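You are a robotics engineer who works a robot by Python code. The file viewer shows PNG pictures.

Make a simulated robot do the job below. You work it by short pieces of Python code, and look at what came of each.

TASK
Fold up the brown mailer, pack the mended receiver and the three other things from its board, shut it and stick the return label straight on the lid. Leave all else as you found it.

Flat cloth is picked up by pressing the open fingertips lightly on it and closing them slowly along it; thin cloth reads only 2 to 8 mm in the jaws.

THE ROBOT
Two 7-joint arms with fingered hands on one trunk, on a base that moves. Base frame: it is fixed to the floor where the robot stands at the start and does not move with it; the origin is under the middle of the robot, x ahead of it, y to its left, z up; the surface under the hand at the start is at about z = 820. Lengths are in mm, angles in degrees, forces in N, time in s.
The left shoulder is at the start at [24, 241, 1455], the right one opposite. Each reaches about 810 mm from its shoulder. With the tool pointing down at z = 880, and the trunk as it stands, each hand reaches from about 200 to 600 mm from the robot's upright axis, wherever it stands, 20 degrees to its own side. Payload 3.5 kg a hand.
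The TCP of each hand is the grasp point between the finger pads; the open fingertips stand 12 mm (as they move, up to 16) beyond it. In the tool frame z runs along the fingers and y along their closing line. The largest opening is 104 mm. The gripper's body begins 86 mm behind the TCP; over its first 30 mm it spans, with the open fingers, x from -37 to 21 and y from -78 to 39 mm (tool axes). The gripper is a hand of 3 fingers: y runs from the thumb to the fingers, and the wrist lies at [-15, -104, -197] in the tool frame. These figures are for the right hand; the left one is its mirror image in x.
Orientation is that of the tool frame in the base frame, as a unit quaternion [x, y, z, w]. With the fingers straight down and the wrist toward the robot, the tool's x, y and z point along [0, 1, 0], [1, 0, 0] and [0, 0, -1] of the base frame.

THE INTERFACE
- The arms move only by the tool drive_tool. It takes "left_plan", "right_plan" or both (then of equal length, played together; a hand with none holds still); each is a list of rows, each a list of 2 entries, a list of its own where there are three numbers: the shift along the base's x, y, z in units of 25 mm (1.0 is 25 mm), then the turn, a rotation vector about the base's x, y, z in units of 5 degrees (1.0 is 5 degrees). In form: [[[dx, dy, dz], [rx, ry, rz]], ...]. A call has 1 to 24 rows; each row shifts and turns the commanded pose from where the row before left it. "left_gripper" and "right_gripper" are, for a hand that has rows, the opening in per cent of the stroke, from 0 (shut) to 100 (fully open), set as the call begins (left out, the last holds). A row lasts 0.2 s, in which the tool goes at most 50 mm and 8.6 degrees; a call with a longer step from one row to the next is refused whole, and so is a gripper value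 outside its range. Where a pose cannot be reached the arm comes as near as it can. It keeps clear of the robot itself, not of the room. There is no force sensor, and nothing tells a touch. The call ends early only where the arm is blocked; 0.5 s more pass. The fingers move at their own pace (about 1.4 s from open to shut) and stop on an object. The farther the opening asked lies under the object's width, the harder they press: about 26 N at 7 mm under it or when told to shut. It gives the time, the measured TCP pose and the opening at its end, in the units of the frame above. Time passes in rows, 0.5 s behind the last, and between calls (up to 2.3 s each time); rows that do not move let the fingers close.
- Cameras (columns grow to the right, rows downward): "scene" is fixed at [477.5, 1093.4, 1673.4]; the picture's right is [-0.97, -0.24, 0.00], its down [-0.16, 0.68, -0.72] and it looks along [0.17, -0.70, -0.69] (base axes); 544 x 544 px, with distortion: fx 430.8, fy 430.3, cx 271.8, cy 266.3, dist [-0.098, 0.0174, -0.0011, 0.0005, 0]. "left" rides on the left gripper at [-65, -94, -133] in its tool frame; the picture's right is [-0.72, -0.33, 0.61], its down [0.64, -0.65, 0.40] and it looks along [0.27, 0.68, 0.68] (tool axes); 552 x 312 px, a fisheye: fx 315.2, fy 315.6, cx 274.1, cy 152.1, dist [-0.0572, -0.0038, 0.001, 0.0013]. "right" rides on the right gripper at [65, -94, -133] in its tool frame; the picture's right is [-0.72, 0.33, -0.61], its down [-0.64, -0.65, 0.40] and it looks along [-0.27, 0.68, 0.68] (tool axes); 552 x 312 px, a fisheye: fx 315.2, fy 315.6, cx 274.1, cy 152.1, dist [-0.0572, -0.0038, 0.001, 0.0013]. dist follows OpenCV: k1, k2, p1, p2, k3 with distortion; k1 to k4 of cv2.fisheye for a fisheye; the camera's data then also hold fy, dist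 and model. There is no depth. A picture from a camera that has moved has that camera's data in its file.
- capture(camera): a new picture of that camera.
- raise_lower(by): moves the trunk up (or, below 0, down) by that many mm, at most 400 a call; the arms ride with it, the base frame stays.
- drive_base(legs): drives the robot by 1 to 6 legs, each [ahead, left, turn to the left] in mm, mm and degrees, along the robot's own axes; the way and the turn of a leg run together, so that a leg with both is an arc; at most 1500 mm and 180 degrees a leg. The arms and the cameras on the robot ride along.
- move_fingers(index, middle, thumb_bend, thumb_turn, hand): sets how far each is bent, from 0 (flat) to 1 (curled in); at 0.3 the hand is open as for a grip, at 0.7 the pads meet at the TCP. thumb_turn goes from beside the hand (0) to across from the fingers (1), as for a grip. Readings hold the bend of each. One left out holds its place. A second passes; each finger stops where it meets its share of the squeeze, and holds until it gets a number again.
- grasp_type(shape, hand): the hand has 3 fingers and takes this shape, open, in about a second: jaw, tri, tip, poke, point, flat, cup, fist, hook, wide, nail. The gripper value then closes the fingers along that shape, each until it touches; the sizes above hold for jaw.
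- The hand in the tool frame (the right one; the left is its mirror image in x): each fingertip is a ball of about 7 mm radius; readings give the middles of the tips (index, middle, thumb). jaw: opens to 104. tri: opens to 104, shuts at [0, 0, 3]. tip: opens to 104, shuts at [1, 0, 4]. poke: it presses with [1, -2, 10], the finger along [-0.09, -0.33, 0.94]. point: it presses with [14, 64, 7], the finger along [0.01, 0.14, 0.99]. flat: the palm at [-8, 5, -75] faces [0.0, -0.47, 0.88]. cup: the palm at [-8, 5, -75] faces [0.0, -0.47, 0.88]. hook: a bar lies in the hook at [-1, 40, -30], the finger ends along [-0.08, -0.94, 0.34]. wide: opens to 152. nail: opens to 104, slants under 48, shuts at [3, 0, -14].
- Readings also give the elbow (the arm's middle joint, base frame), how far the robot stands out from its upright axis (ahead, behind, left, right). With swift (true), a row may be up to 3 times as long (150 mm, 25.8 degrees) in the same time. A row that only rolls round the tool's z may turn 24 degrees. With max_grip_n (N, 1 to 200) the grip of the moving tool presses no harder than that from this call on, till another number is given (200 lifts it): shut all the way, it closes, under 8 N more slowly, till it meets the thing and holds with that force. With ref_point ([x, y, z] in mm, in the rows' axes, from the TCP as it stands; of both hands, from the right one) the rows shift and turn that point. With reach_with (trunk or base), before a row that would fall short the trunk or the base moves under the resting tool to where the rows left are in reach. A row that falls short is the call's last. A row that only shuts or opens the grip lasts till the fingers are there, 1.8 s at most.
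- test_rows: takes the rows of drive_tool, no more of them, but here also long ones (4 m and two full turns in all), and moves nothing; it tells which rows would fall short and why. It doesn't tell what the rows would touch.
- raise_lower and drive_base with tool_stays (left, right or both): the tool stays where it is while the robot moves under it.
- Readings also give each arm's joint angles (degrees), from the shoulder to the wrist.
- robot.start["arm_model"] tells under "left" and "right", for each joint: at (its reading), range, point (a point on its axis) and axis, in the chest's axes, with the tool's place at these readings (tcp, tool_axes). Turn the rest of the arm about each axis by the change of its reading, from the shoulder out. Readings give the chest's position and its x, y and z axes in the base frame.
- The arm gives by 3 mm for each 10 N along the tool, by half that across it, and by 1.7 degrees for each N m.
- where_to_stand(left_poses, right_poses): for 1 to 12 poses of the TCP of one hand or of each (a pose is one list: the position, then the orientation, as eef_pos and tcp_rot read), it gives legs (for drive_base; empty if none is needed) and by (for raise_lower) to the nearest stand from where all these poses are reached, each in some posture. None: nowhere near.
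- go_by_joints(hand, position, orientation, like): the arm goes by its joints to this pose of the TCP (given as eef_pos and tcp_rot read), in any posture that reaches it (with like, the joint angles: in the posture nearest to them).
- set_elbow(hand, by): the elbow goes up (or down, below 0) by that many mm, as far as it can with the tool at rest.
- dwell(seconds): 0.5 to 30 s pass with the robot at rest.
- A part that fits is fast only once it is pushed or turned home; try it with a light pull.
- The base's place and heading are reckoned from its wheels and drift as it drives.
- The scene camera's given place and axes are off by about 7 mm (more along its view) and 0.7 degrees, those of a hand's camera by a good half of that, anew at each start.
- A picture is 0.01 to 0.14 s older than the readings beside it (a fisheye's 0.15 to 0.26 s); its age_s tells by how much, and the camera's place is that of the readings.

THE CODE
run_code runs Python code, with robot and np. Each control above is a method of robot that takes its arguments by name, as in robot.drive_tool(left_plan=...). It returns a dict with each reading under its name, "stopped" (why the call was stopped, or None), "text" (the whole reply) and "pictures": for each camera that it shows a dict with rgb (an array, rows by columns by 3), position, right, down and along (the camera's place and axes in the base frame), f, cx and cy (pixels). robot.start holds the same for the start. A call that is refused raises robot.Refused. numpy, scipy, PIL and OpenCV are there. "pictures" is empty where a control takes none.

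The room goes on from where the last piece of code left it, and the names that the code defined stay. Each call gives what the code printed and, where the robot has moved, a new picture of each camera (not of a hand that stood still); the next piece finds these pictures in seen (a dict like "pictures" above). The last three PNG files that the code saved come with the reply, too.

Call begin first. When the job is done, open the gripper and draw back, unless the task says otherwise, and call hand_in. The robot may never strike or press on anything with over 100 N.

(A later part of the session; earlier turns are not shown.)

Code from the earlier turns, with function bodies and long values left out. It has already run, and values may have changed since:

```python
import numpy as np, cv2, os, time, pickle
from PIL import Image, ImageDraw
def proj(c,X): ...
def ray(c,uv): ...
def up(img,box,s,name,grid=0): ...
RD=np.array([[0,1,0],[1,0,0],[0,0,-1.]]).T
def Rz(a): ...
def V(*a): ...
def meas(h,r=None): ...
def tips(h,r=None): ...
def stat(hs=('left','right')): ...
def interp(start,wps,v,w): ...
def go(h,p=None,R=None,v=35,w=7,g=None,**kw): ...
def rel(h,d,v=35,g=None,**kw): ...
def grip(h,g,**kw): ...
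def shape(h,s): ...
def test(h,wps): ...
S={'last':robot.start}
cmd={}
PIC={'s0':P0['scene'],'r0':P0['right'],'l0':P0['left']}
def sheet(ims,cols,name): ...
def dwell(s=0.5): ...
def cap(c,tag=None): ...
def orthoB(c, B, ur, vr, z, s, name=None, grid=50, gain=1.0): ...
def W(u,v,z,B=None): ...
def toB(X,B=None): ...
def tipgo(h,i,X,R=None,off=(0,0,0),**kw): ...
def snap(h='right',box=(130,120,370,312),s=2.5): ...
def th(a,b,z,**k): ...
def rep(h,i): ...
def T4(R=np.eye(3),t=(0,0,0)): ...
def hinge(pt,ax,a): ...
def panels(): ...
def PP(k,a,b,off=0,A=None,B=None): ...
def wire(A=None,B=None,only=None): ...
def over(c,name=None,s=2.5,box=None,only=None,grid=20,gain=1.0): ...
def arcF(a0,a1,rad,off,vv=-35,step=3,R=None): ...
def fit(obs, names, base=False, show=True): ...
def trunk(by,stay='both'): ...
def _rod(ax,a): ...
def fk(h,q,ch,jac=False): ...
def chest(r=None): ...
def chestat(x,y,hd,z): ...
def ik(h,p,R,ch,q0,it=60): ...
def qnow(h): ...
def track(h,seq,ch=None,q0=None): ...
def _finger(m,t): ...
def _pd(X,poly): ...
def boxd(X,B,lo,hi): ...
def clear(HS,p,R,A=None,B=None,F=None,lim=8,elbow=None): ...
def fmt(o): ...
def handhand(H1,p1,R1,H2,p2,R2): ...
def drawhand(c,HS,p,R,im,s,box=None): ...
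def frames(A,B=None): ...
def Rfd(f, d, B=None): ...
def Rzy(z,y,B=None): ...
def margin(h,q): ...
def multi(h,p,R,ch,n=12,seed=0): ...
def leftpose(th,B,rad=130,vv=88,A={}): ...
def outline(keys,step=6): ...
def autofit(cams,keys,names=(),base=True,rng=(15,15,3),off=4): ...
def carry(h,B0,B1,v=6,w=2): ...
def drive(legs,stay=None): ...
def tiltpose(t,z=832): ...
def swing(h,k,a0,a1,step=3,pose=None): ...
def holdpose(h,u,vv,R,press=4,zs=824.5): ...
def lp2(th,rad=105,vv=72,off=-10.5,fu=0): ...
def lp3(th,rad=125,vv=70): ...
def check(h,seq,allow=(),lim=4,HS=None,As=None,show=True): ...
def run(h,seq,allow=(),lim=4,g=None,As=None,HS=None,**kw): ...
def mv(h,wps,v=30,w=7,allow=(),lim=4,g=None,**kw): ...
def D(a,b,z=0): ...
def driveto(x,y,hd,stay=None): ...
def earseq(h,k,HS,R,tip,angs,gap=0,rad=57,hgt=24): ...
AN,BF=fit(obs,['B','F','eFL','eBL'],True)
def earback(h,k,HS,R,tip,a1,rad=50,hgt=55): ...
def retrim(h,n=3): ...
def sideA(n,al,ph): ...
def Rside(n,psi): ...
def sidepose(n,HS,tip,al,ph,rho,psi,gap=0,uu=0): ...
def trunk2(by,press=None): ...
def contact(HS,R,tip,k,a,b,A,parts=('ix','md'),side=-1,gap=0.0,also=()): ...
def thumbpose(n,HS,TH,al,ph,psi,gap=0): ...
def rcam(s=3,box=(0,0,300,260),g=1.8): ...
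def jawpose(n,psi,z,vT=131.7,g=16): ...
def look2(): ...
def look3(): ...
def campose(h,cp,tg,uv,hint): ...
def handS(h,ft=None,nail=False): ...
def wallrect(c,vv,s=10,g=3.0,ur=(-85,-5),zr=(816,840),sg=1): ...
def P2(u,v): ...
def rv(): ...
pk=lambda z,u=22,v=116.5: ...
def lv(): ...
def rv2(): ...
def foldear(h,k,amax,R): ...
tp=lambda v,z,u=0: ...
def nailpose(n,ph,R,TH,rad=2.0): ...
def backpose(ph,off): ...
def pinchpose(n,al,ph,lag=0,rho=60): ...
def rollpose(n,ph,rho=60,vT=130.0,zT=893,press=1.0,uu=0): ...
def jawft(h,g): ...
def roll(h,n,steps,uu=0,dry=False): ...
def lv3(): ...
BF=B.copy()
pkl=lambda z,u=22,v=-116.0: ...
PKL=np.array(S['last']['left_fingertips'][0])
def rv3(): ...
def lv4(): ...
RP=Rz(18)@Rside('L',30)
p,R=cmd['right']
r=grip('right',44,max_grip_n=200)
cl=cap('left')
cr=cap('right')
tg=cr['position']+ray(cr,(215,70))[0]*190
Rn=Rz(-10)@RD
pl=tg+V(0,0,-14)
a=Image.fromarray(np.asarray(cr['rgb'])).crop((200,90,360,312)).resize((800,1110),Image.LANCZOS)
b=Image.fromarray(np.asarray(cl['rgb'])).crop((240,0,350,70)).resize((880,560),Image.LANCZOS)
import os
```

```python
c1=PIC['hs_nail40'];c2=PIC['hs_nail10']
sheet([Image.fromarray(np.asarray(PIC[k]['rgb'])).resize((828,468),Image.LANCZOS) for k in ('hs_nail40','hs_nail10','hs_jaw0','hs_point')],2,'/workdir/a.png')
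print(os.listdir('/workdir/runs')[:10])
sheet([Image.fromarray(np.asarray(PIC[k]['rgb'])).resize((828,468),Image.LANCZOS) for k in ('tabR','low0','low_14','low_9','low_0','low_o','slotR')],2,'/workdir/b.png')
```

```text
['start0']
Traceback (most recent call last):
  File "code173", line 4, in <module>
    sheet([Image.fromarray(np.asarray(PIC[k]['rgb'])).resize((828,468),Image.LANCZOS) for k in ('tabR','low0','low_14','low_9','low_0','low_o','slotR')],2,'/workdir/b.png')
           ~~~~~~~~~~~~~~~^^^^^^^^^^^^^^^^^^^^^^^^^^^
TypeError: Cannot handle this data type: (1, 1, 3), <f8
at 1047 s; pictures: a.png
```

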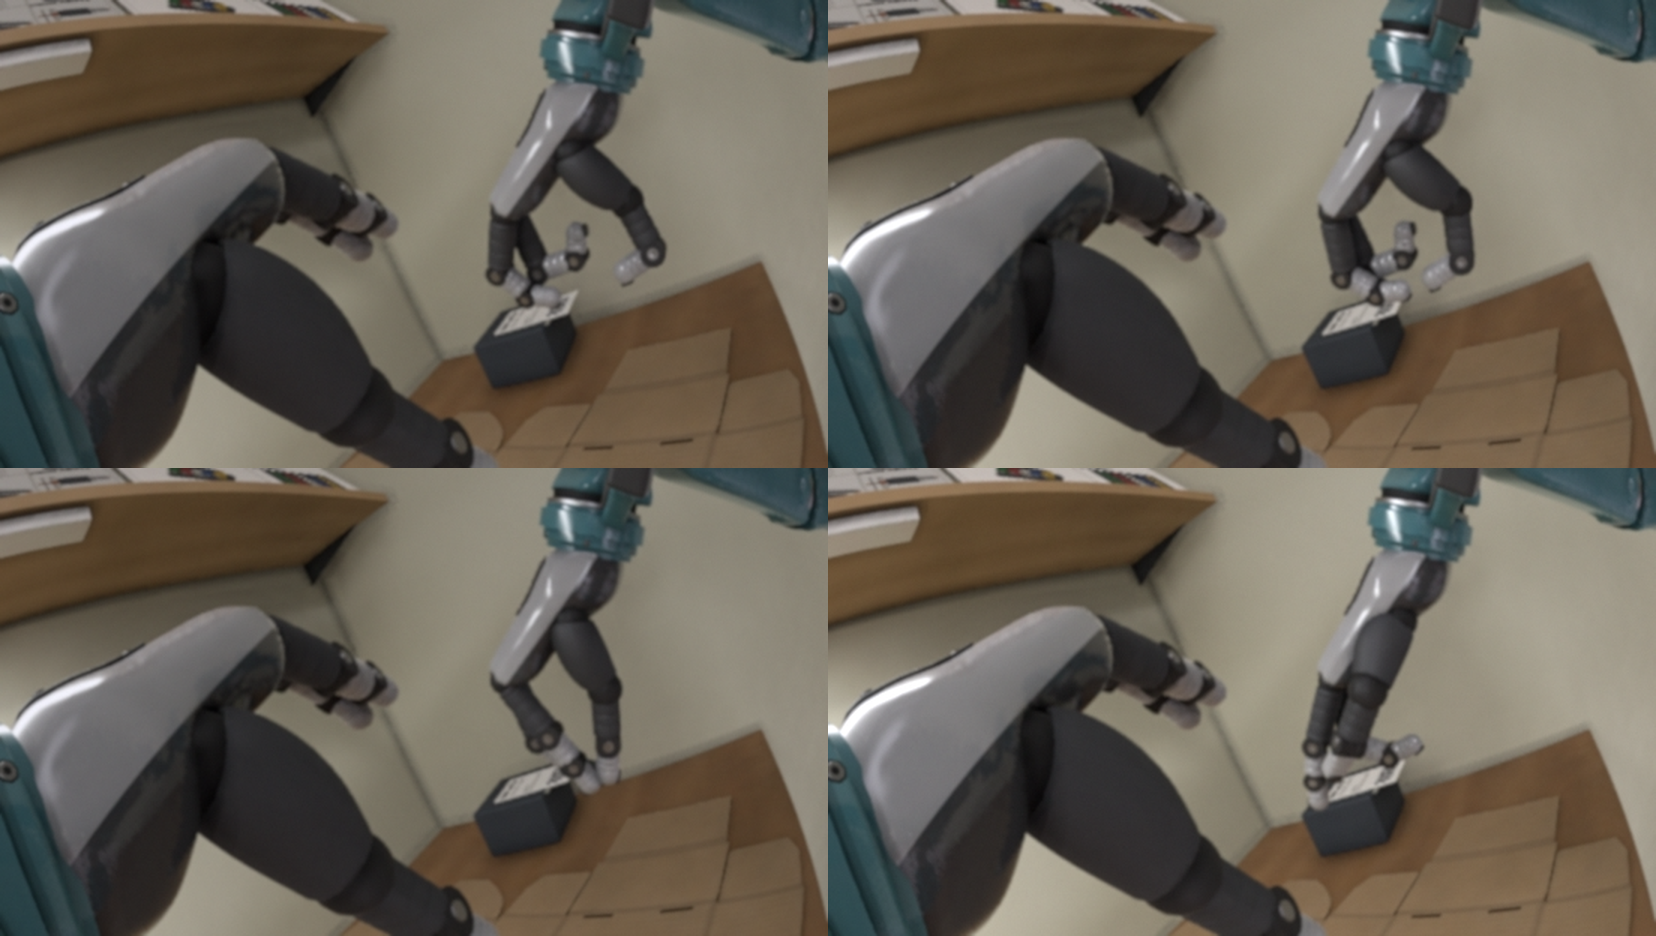

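```python
def I(c,box=None,s=2,g=1.0):
    a=np.clip(np.asarray(c['rgb']).astype(float)*g,0,255).astype(np.uint8); im=Image.fromarray(a)
    if box: im=im.crop(box)
    return im.resize((int(im.width*s),int(im.height*s)),Image.LANCZOS)
sheet([I(PIC[k],(310,130,460,220),10,1.4) for k in ('hs_nail40','hs_nail10')],1,'/workdir/a.png')
sheet([I(PIC[k],None,1.5,1.7) for k in ('tabR','low0','low_14','low_9','low_0','low_o','slotR')],2,'/workdir/b.png')
```

```text
at 1047 s; pictures: a.png, b.png
```

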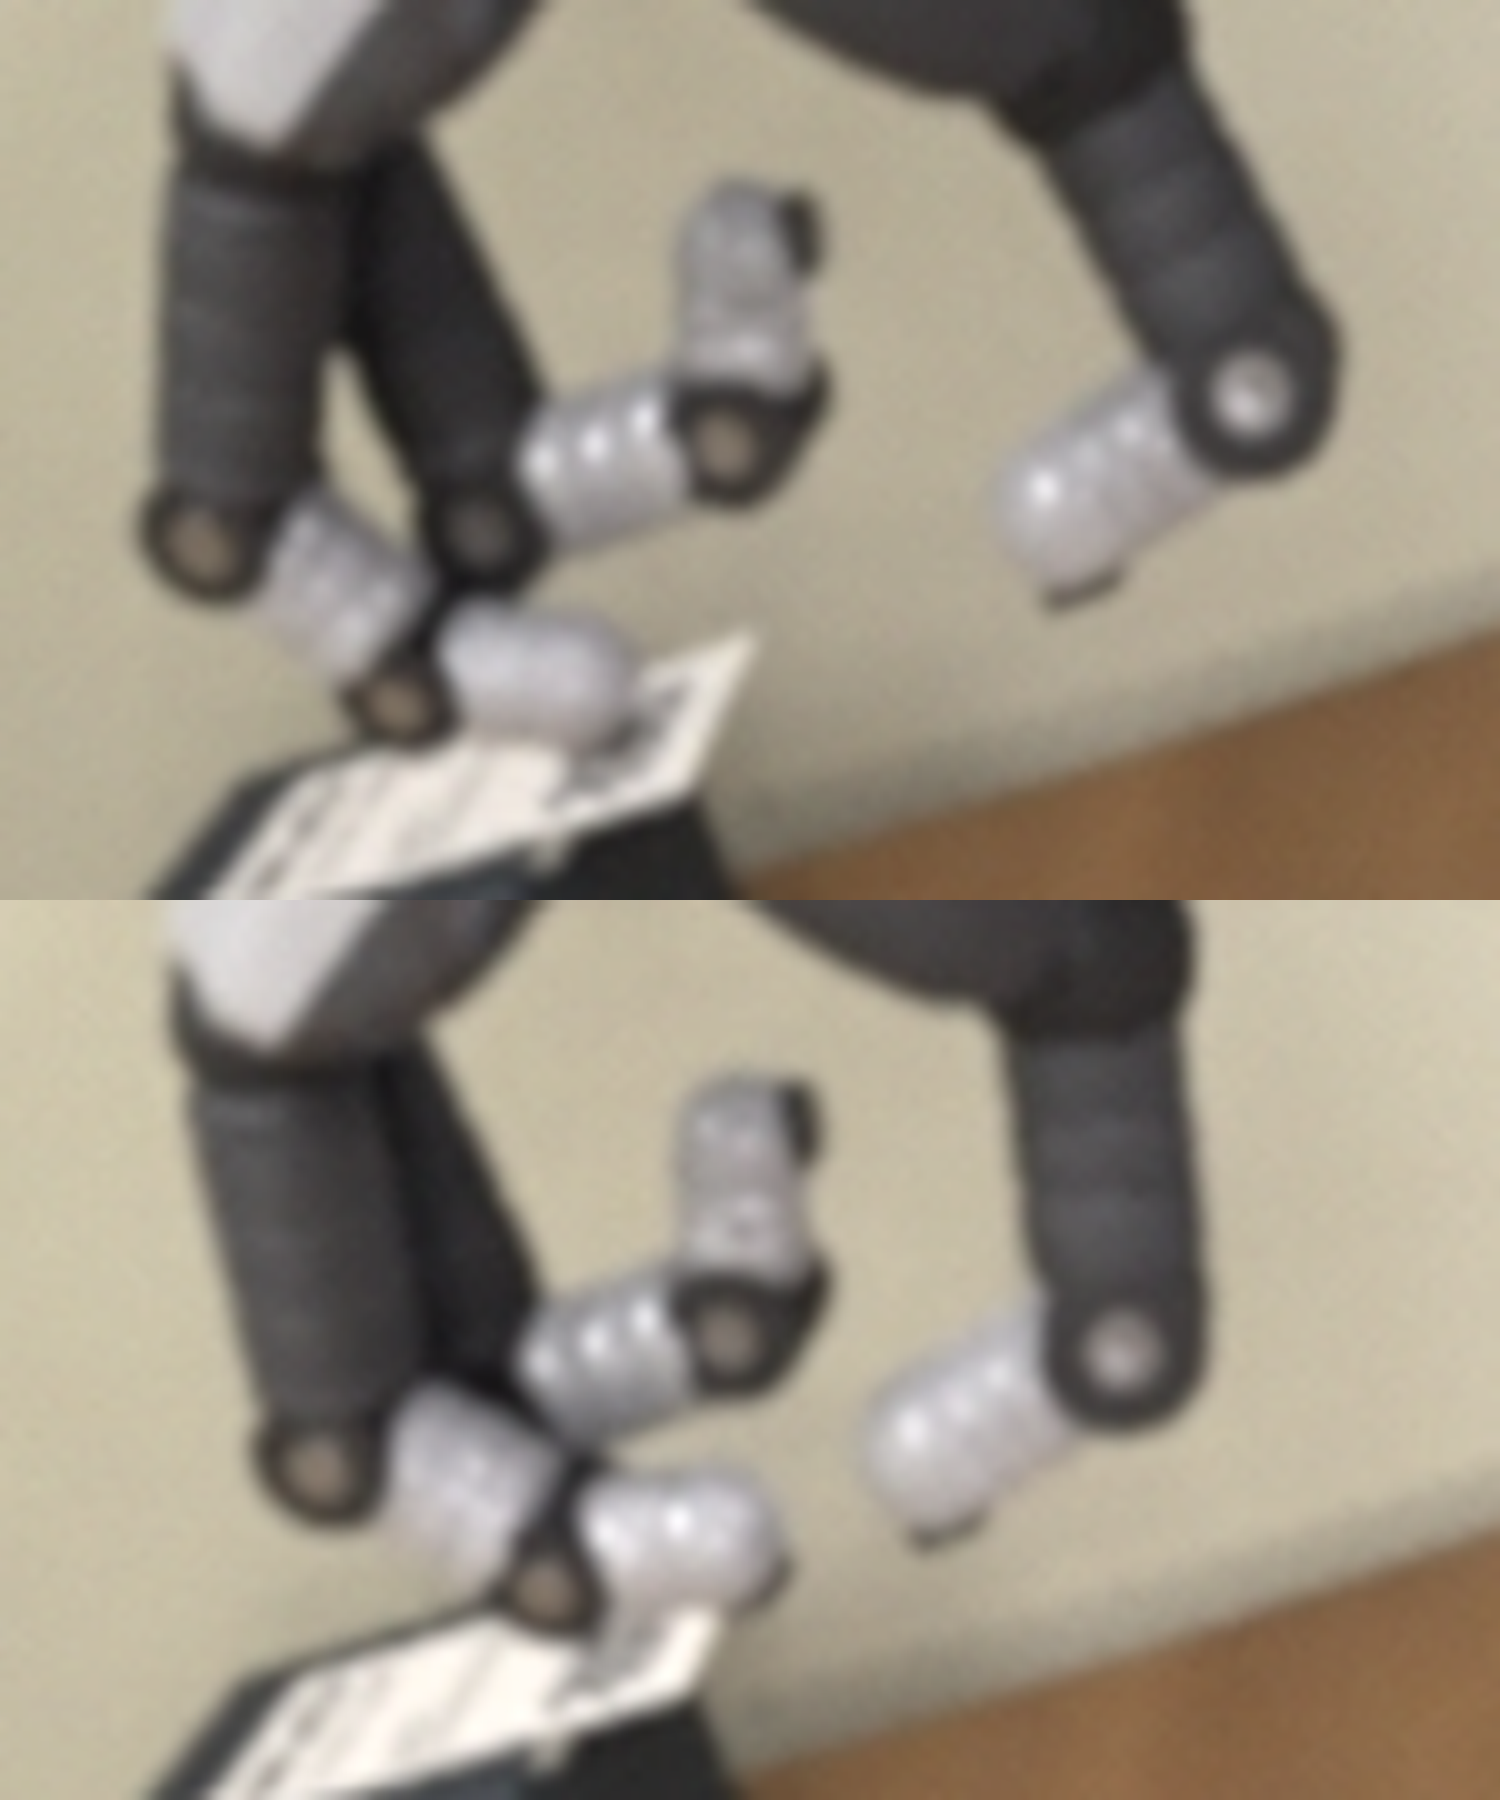

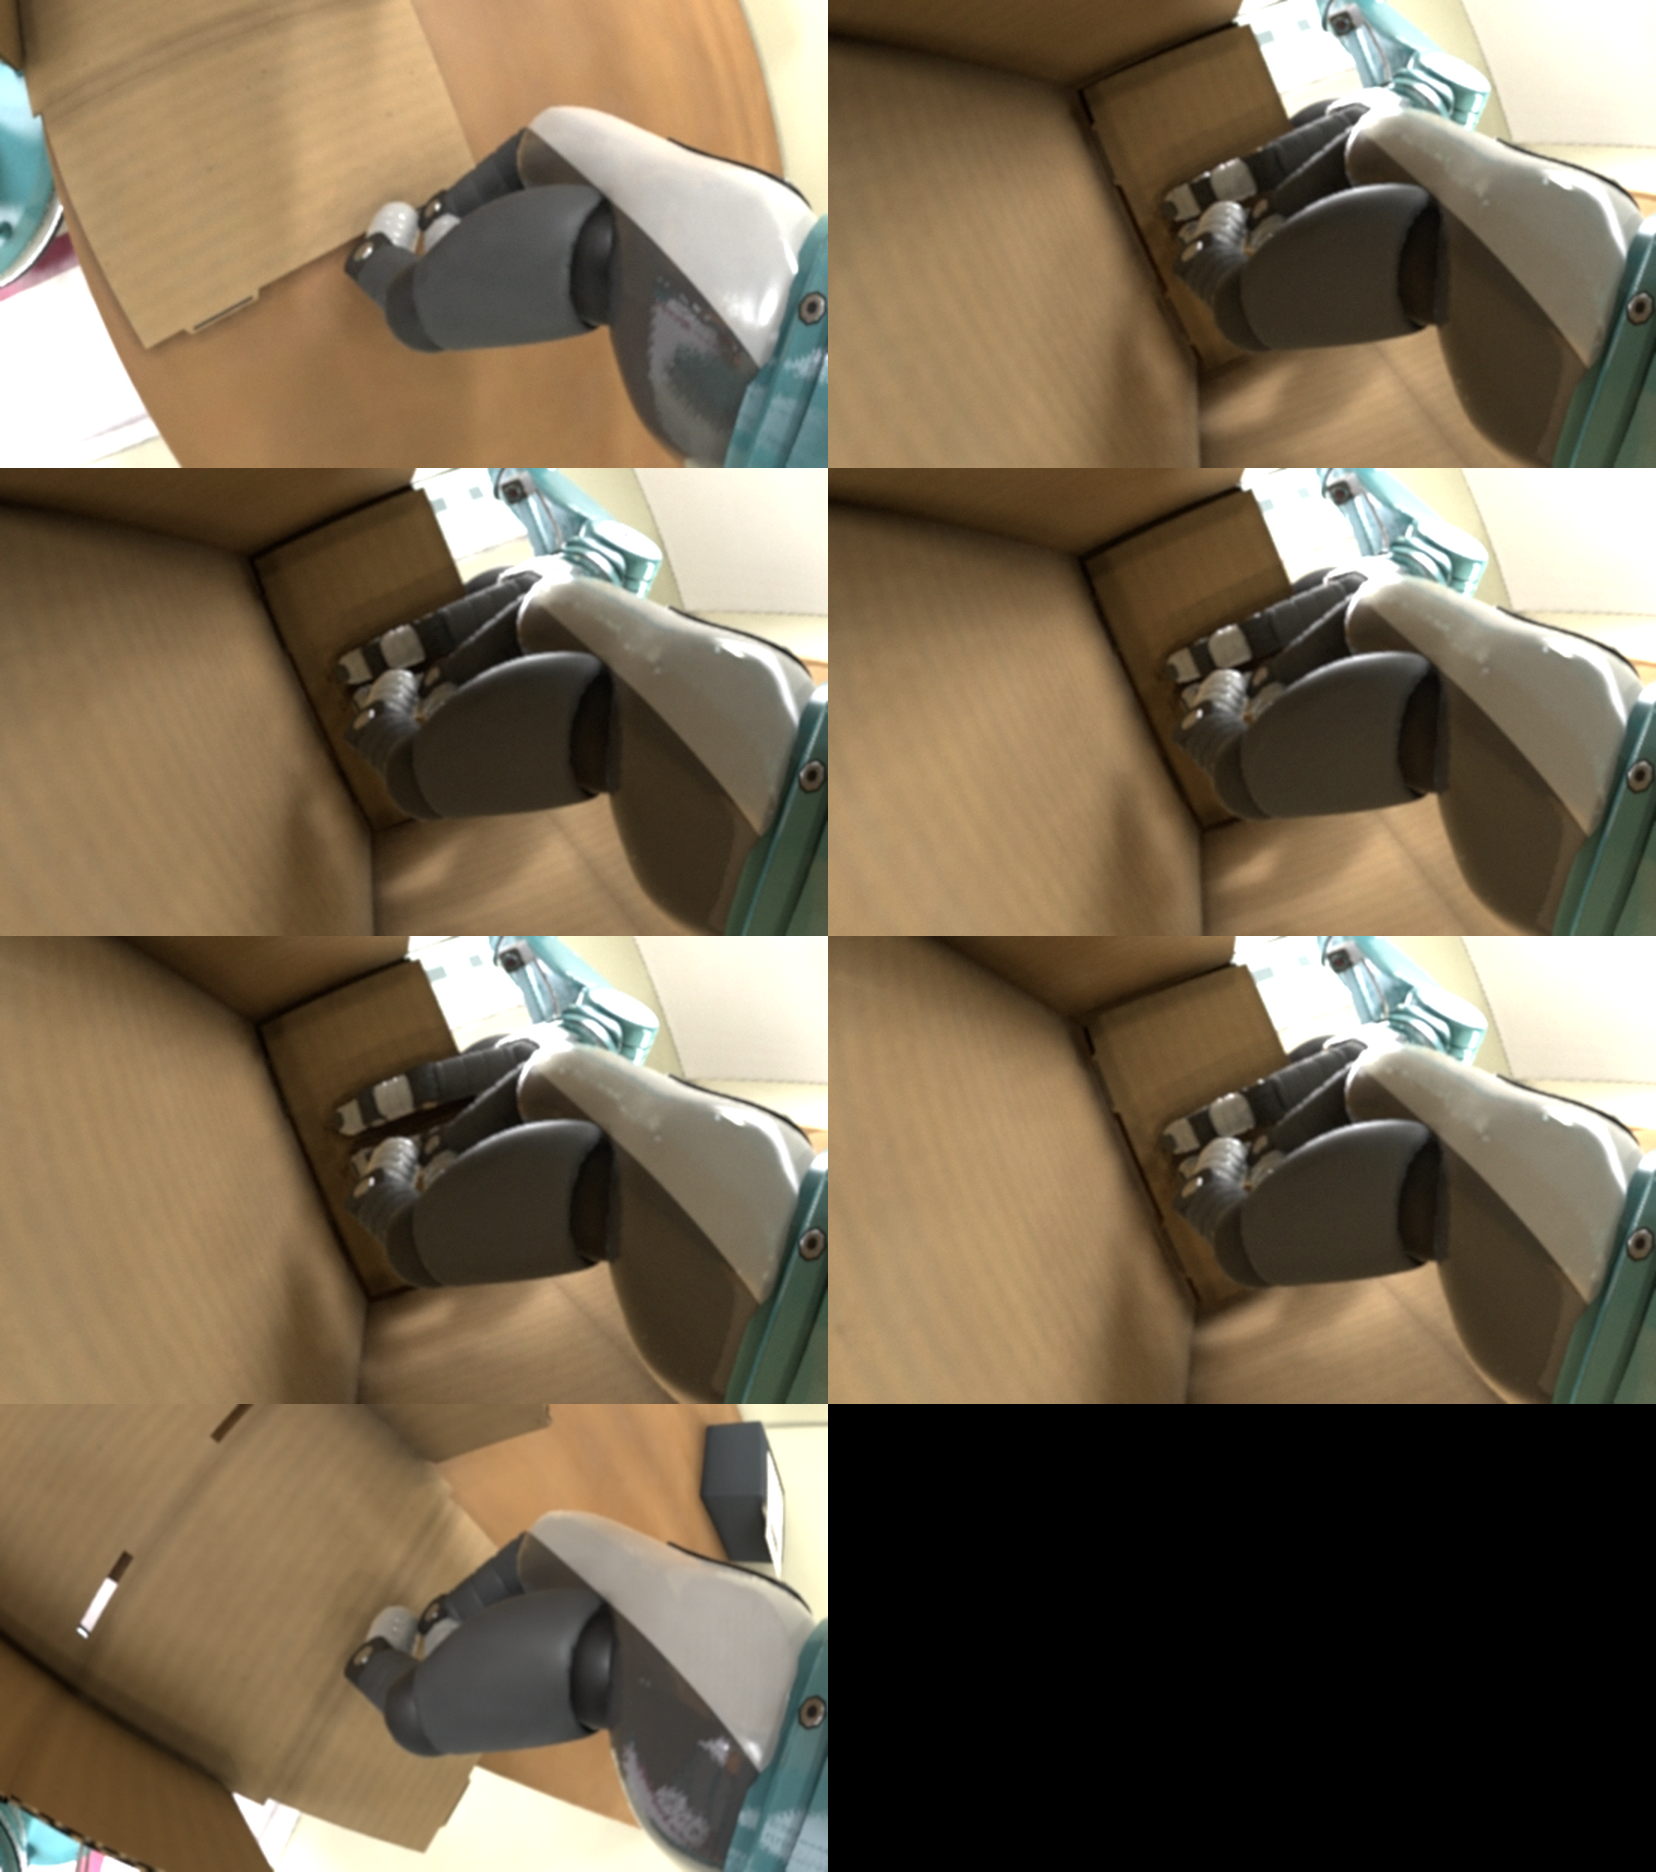

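```python
shape('right','jaw'); grip('right',50,max_grip_n=25)
RR=Rside('R',8)
mv('right',[(W(-36,-116,960),RR)],v=30)
mv('right',[(W(-36,-116,848),RR)],v=15,allow=('sR','iR','oR','F','eFR'))
retrim('right')
mv('left',[(pkl(960,v=-100)[0],RP),pkl(932,v=-112.5)],v=20,allow=('sR','iR','oR'))
stat(); print(toB(tips('right')),toB(tips('left')))
def edgeR(c,g=2.6): return orthoB(c,BF,(-80,80),(-135,-75),824,6,None,grid=10,gain=g).rotate(90,expand=True)
cl=cap('left'); e0=edgeR(cl); sheet([e0],1,'/workdir/a.png')
```

```text
right ik 0 margin 31 hands (55, 'md1', 'ix3') | 
right ik 0 margin 36 hands (55, 'md1', 'ix3') | md3/iR:7 ix3/iR:7 palm/sR:11 palm/iR:11 th3/table:12
trim [-2.6  0.9 -0.3]
left ik 0 margin 26 hands (22, 'th2', 'palm') | ix3/sR:10 ix3/iR:11
left p [413.2 -64.3 932.2] err [ 0.6 -1.9 -1.7] a 0.1 w 0.1 poke q [61, 24, -90, 94, 37, -13, 22] elb [310, 386, 1119]
right p [349.5 -65.  852.4] err [-0.3 -0.5  0.7] a 0.4 w 51.7 jaw q [30, 34, -44, 95, -100, 67, 117] elb [111, -324, 1046]
[[ -44.4  -82.2  853.1]
 [ -28.2  -82.5  852.4]
 [ -38.8 -148.5  845. ]] [[  23.2 -113.8  930.1]
 [  24.6  -82.6  971.9]
 [  11.6  -91.4  966.2]]
at 1057 s; pictures: scene, right, left, a.png
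```

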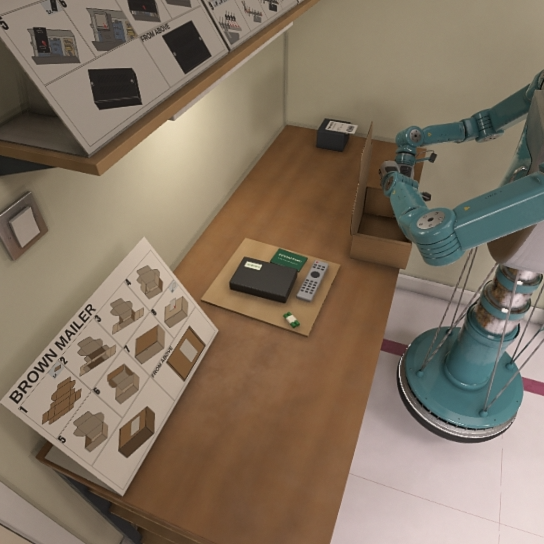

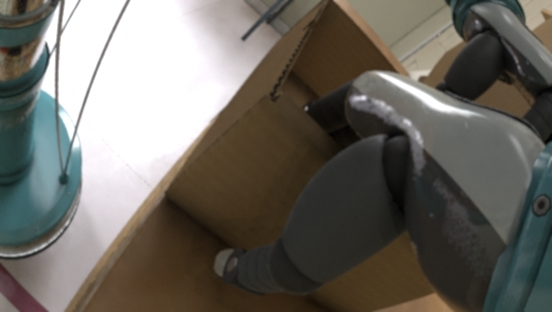

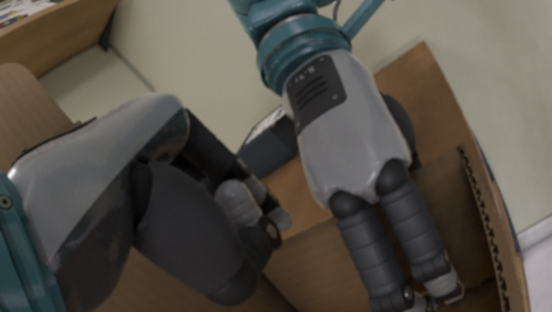

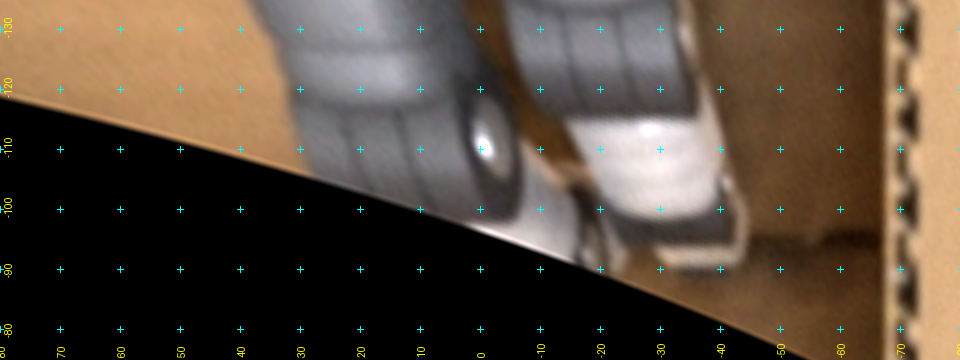

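```python
ims=[]
go('left',*pkl(924,v=-114.5),v=5)
for z in (922,920.5,919,917.5,916,914,912):
    go('left',*pkl(z,v=-114.5+max(0,(918-z))*0.3),v=3); dwell(0.5)
    cl=cap('left'); t=toB(tips('left'))[0]; print(z,t,meas('left')[0]-cmd['left'][0])
    im=orthoB(cl,BF,(-80,80),(-135,-85),824,5,None,grid=10,gain=2.6).rotate(90,expand=True); ImageDraw.Draw(im).text((300,5),'%s %.1f'%(z,t[2]),fill=(255,0,0)); ims.append(im)
sheet(ims,2,'/workdir/a.png')
```

```text
922 [  24.2 -114.3  921. ] [ 1.6 -0.5 -0.8]
920.5 [  23.  -114.5  919.4] [ 0.4 -0.6 -0.9]
919 [  22.9 -114.5  919.2] [ 0.3 -0.6  0.4]
917.5 [  23.  -115.   919.2] [ 0.4 -1.2  1.9]
916 [  22.9 -114.9  919. ] [ 0.2 -1.6  3.2]
914 [  23.4 -113.9  919.5] [ 0.7 -0.8  5.6]
912 [  23.8 -111.3  919.5] [3.2 0.2 8.1]
at 1065 s; pictures: scene, left, a.png
```

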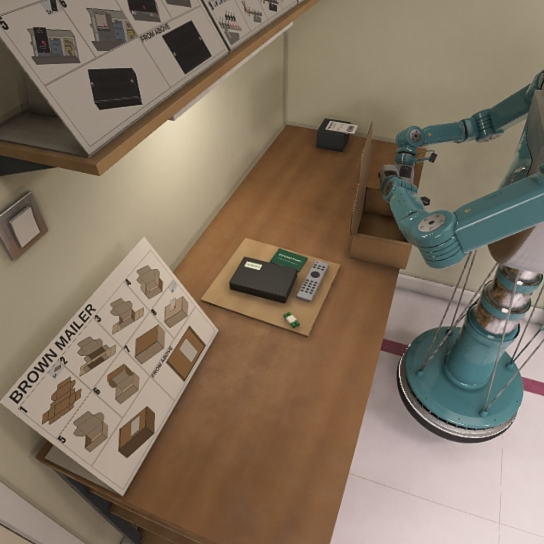

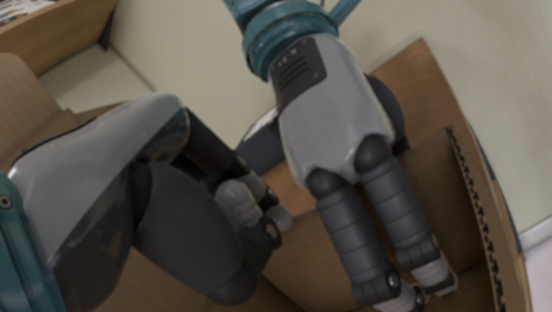

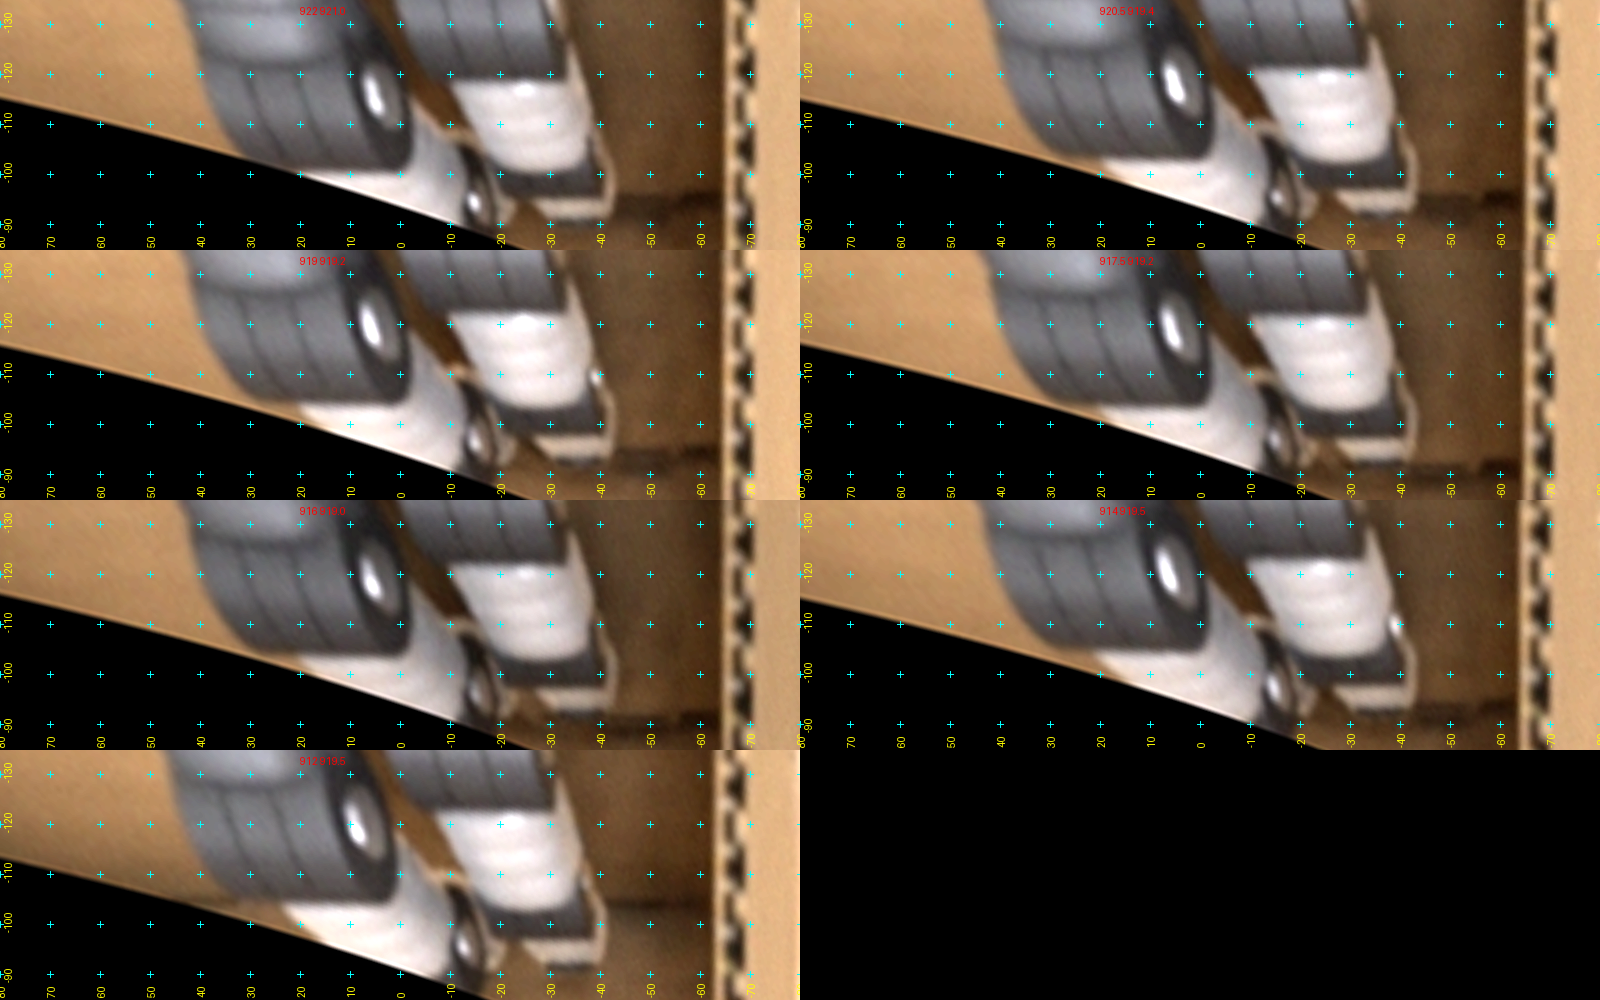

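```python
ims=[]
def snap(tag):
    cl=cap('left'); t=toB(tips('left'))[0]; print(tag,t,meas('left')[0]-cmd['left'][0],'w',S['last']['right_grip_width'])
    im=orthoB(cl,BF,(-80,80),(-135,-85),824,5,None,grid=10,gain=2.6).rotate(90,expand=True); ImageDraw.Draw(im).text((300,5),'%s %.1f'%(tag,t[2]),fill=(255,0,0)); ims.append(im)
go('left',*pkl(917,v=-113.5),v=3); snap('917')
go('right',cmd['right'][0]+D(0,-3),v=3)
grip('right',22,max_grip_n=12); snap('g22')
grip('right',13,max_grip_n=12); snap('g13')
grip('right',9,max_grip_n=12); snap('g9')
go('left',*pkl(913,v=-113),v=2); snap('913')
sheet(ims,2,'/workdir/a.png'); stat(); print(toB(tips('right')))
```

```text
917 [  19.9 -106.2  919.3] [ 1.6 -1.6  3.3] w 51.7
g22 [  17.2 -106.9  918.2] [-0.7 -1.   3.7] w 19.4
g13 [  18.8 -107.4  918.5] [ 0.8 -1.5  4. ] w 15.3
g9 [  18.5 -108.   919.9] [-1.4 -0.8  3.8] w 11.4
913 [  19.4 -106.5  917.1] [-0.6  0.   6.1] w 11.0
left p [412.  -62.9 921. ] err [-0.6  0.   6.1] a 0.6 w 0.1 poke q [60, 24, -90, 92, 37, -11, 22] elb [310, 384, 1111]
right p [349.1 -67.7 852.5] err [-0.5 -0.2  0.8] a 0.6 w 11.0 jaw q [29, 34, -43, 96, -100, 68, 117] elb [107, -322, 1044]
[[ -43.7 -107.4  849.2]
 [ -28.3 -105.7  850.2]
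 [ -39.8 -127.   850.5]]
at 1071 s; pictures: scene, right, a.png
```

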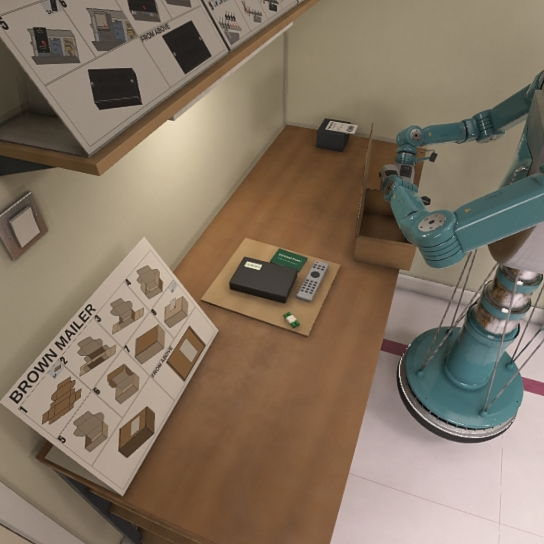

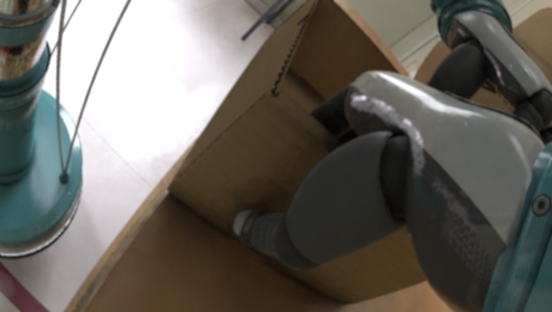

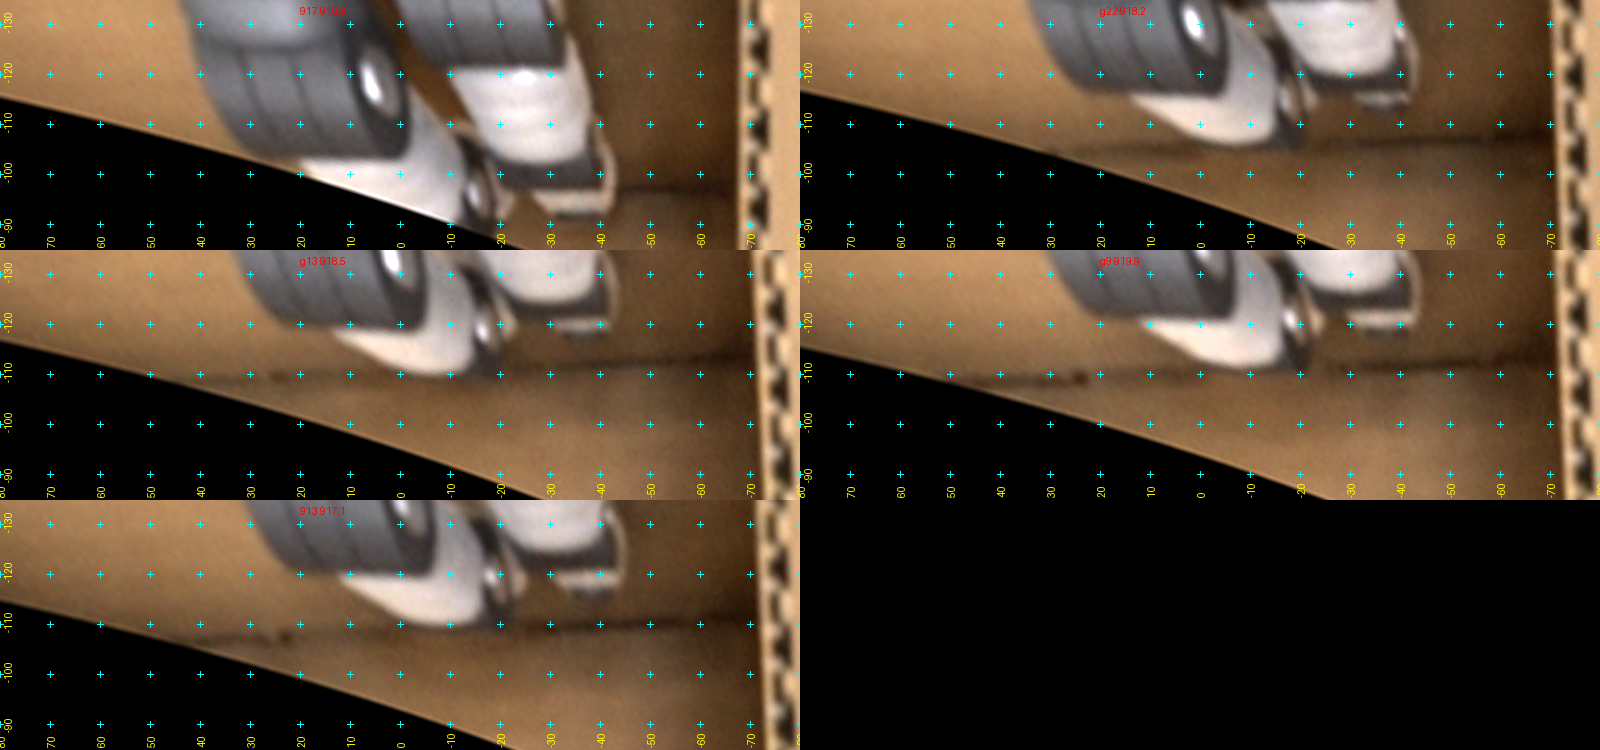

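```python
print(S['last']['left_fingertips'],S['last']['left_bend'],PKL)
cl=cap('left');cr=cap('right');cs=cap('scene')
over(cl,'/workdir/a.png',3,box=(200,80,552,312),gain=2); over(cr,'/workdir/b.png',3,box=(100,0,452,312),gain=1.8); over(cs,'/workdir/c.png',6,box=(330,110,440,290),gain=1.5)
```

```text
[[-2.8, -5.8, 1.1], [8.6, -3.7, -48.0], [-5.6, -3.1, -40.9]] [0.73, 0.93, 1.0, 1.0] [-2.9  1.1  2.8]
at 1071 s; pictures: a.png, b.png, c.png
```

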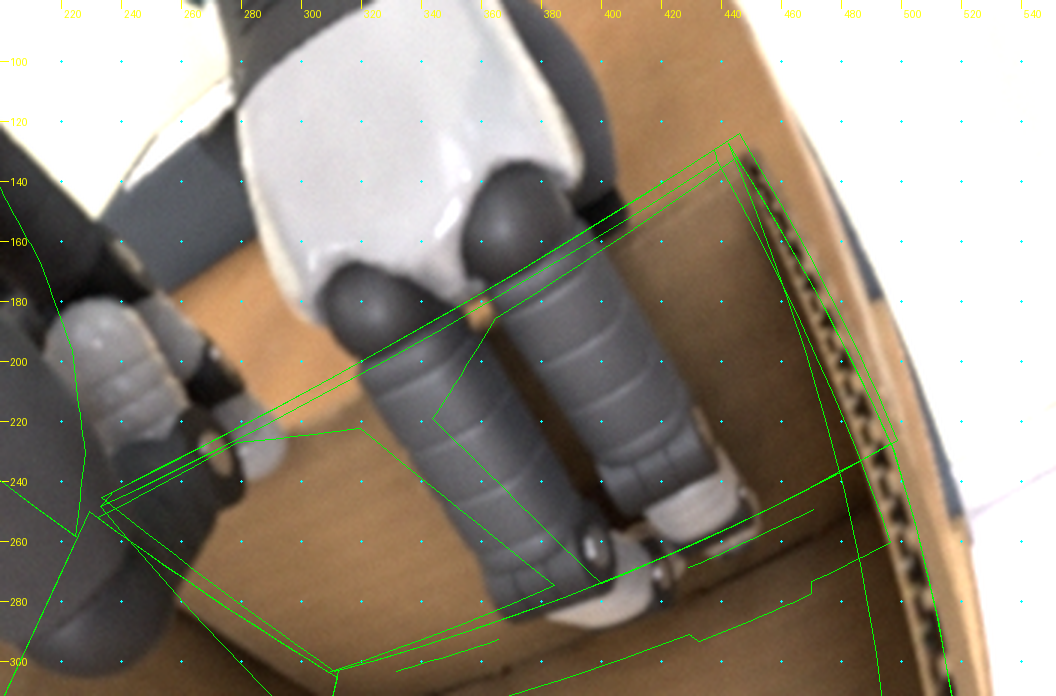

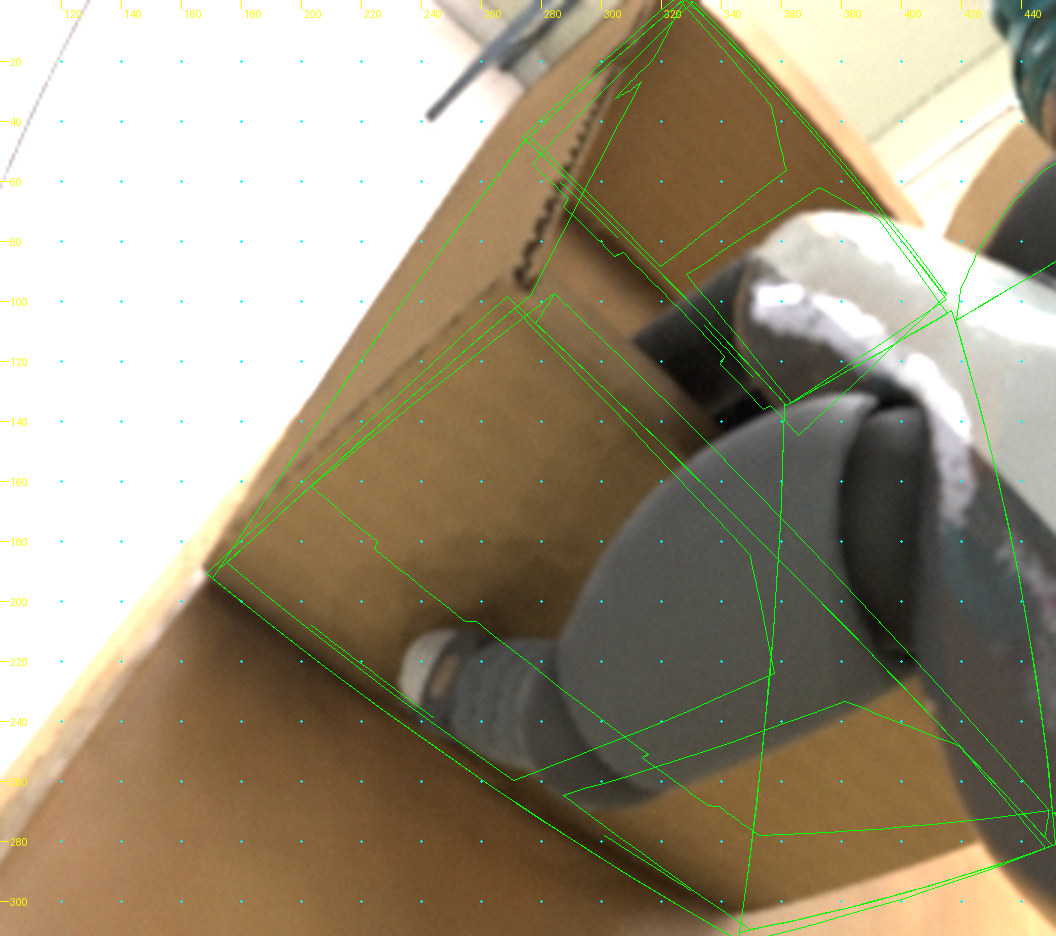

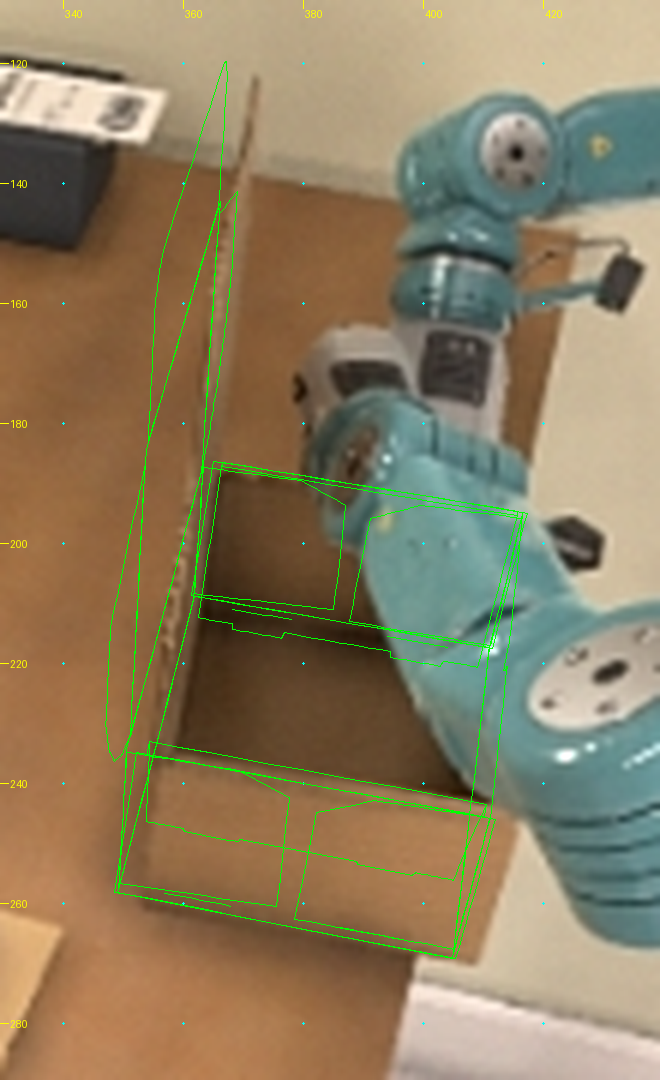

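```python
A,B=fit([(cr,(168,188),'base',-81,-123.5),(cr,(348,303),'base',81,-123.5),(cl,(449,131),'F',-168,-121),(cs,(353.5,260.5),'base',81,123.5),(cs,(408.5,270),'base',-81,123.5),(cr,(273,95),'F',-168,-121)],[],True)
BF0=BF.copy(); BF=B; AN.update(sR=90,iR=90)
print(toB(tips('left'))[0], toB(tips('right')))
ims=[]; snap('now'); sheet(ims,1,'/workdir/a.png')
```

```text
{} [388.7  54.   -1. ] res [1.1 1.  4.6 1.3 1.4 2.7]
[  21.3 -112.9  917.1] [[ -41.8 -111.1  849.2]
 [ -26.3 -110.1  850.2]
 [ -38.7 -130.9  850.5]]
now [  21.3 -112.9  917.1] [-0.6  0.   6.1] w 11.0
at 1071 s; pictures: a.png
```

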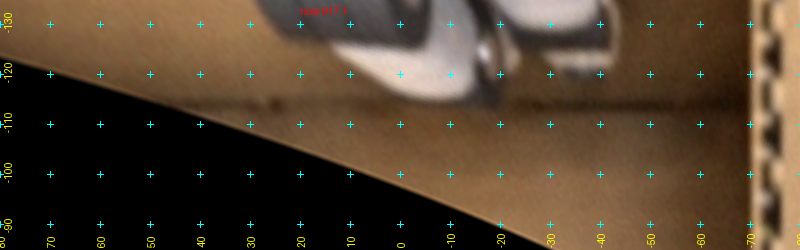

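```python
rel('left',(0,0,12),v=4); print(S['last']['left_fingertips'][0])
RP=Rz(18)@Rside('L',27)
def pkL(z,u=22,v=-116.0): return (W(u,v,z)-RP@np.array(S['last']['left_fingertips'][0]),RP)
go('left',*pkL(925,v=-115.5),v=4); dwell(0.5); t=toB(tips('left'))[0]; print(t,S['last']['left_fingertips'][0])
rel('left',D(22-t[0],-115.5-t[1],0),v=4)
ims=[]
for dz in (-6,-2,-2,-2,-2):
    rel('left',(0,0,dz),v=2); snap('z'); print('  ',S['last']['left_fingertips'][0])
sheet(ims,2,'/workdir/a.png')
```

```text
[-1.4, -0.1, 2.3]
[  23.  -118.4  924.1] [-2.1, 2.4, 3.2]
z [  21.5 -114.9  918.8] [ 0.3  0.4 -0.5] w 8.9
   [-2.1, 2.4, 3.2]
z [  21.4 -114.8  918.7] [0.2 0.5 1.3] w 8.8
   [-2.1, 2.4, 3.2]
z [  21.5 -114.1  919.3] [0.  0.8 3.3] w 8.8
   [-1.7, 2.5, 2.5]
z [  21.5 -113.2  916.5] [ 1.4 -0.5  4.3] w 8.8
   [-2.4, -0.6, 3.0]
z [  22.5 -114.9  917.4] [ 1.  -0.7  6.3] w 8.7
   [-1.5, 1.4, 3.0]
at 1078 s; pictures: scene, left, a.png
```

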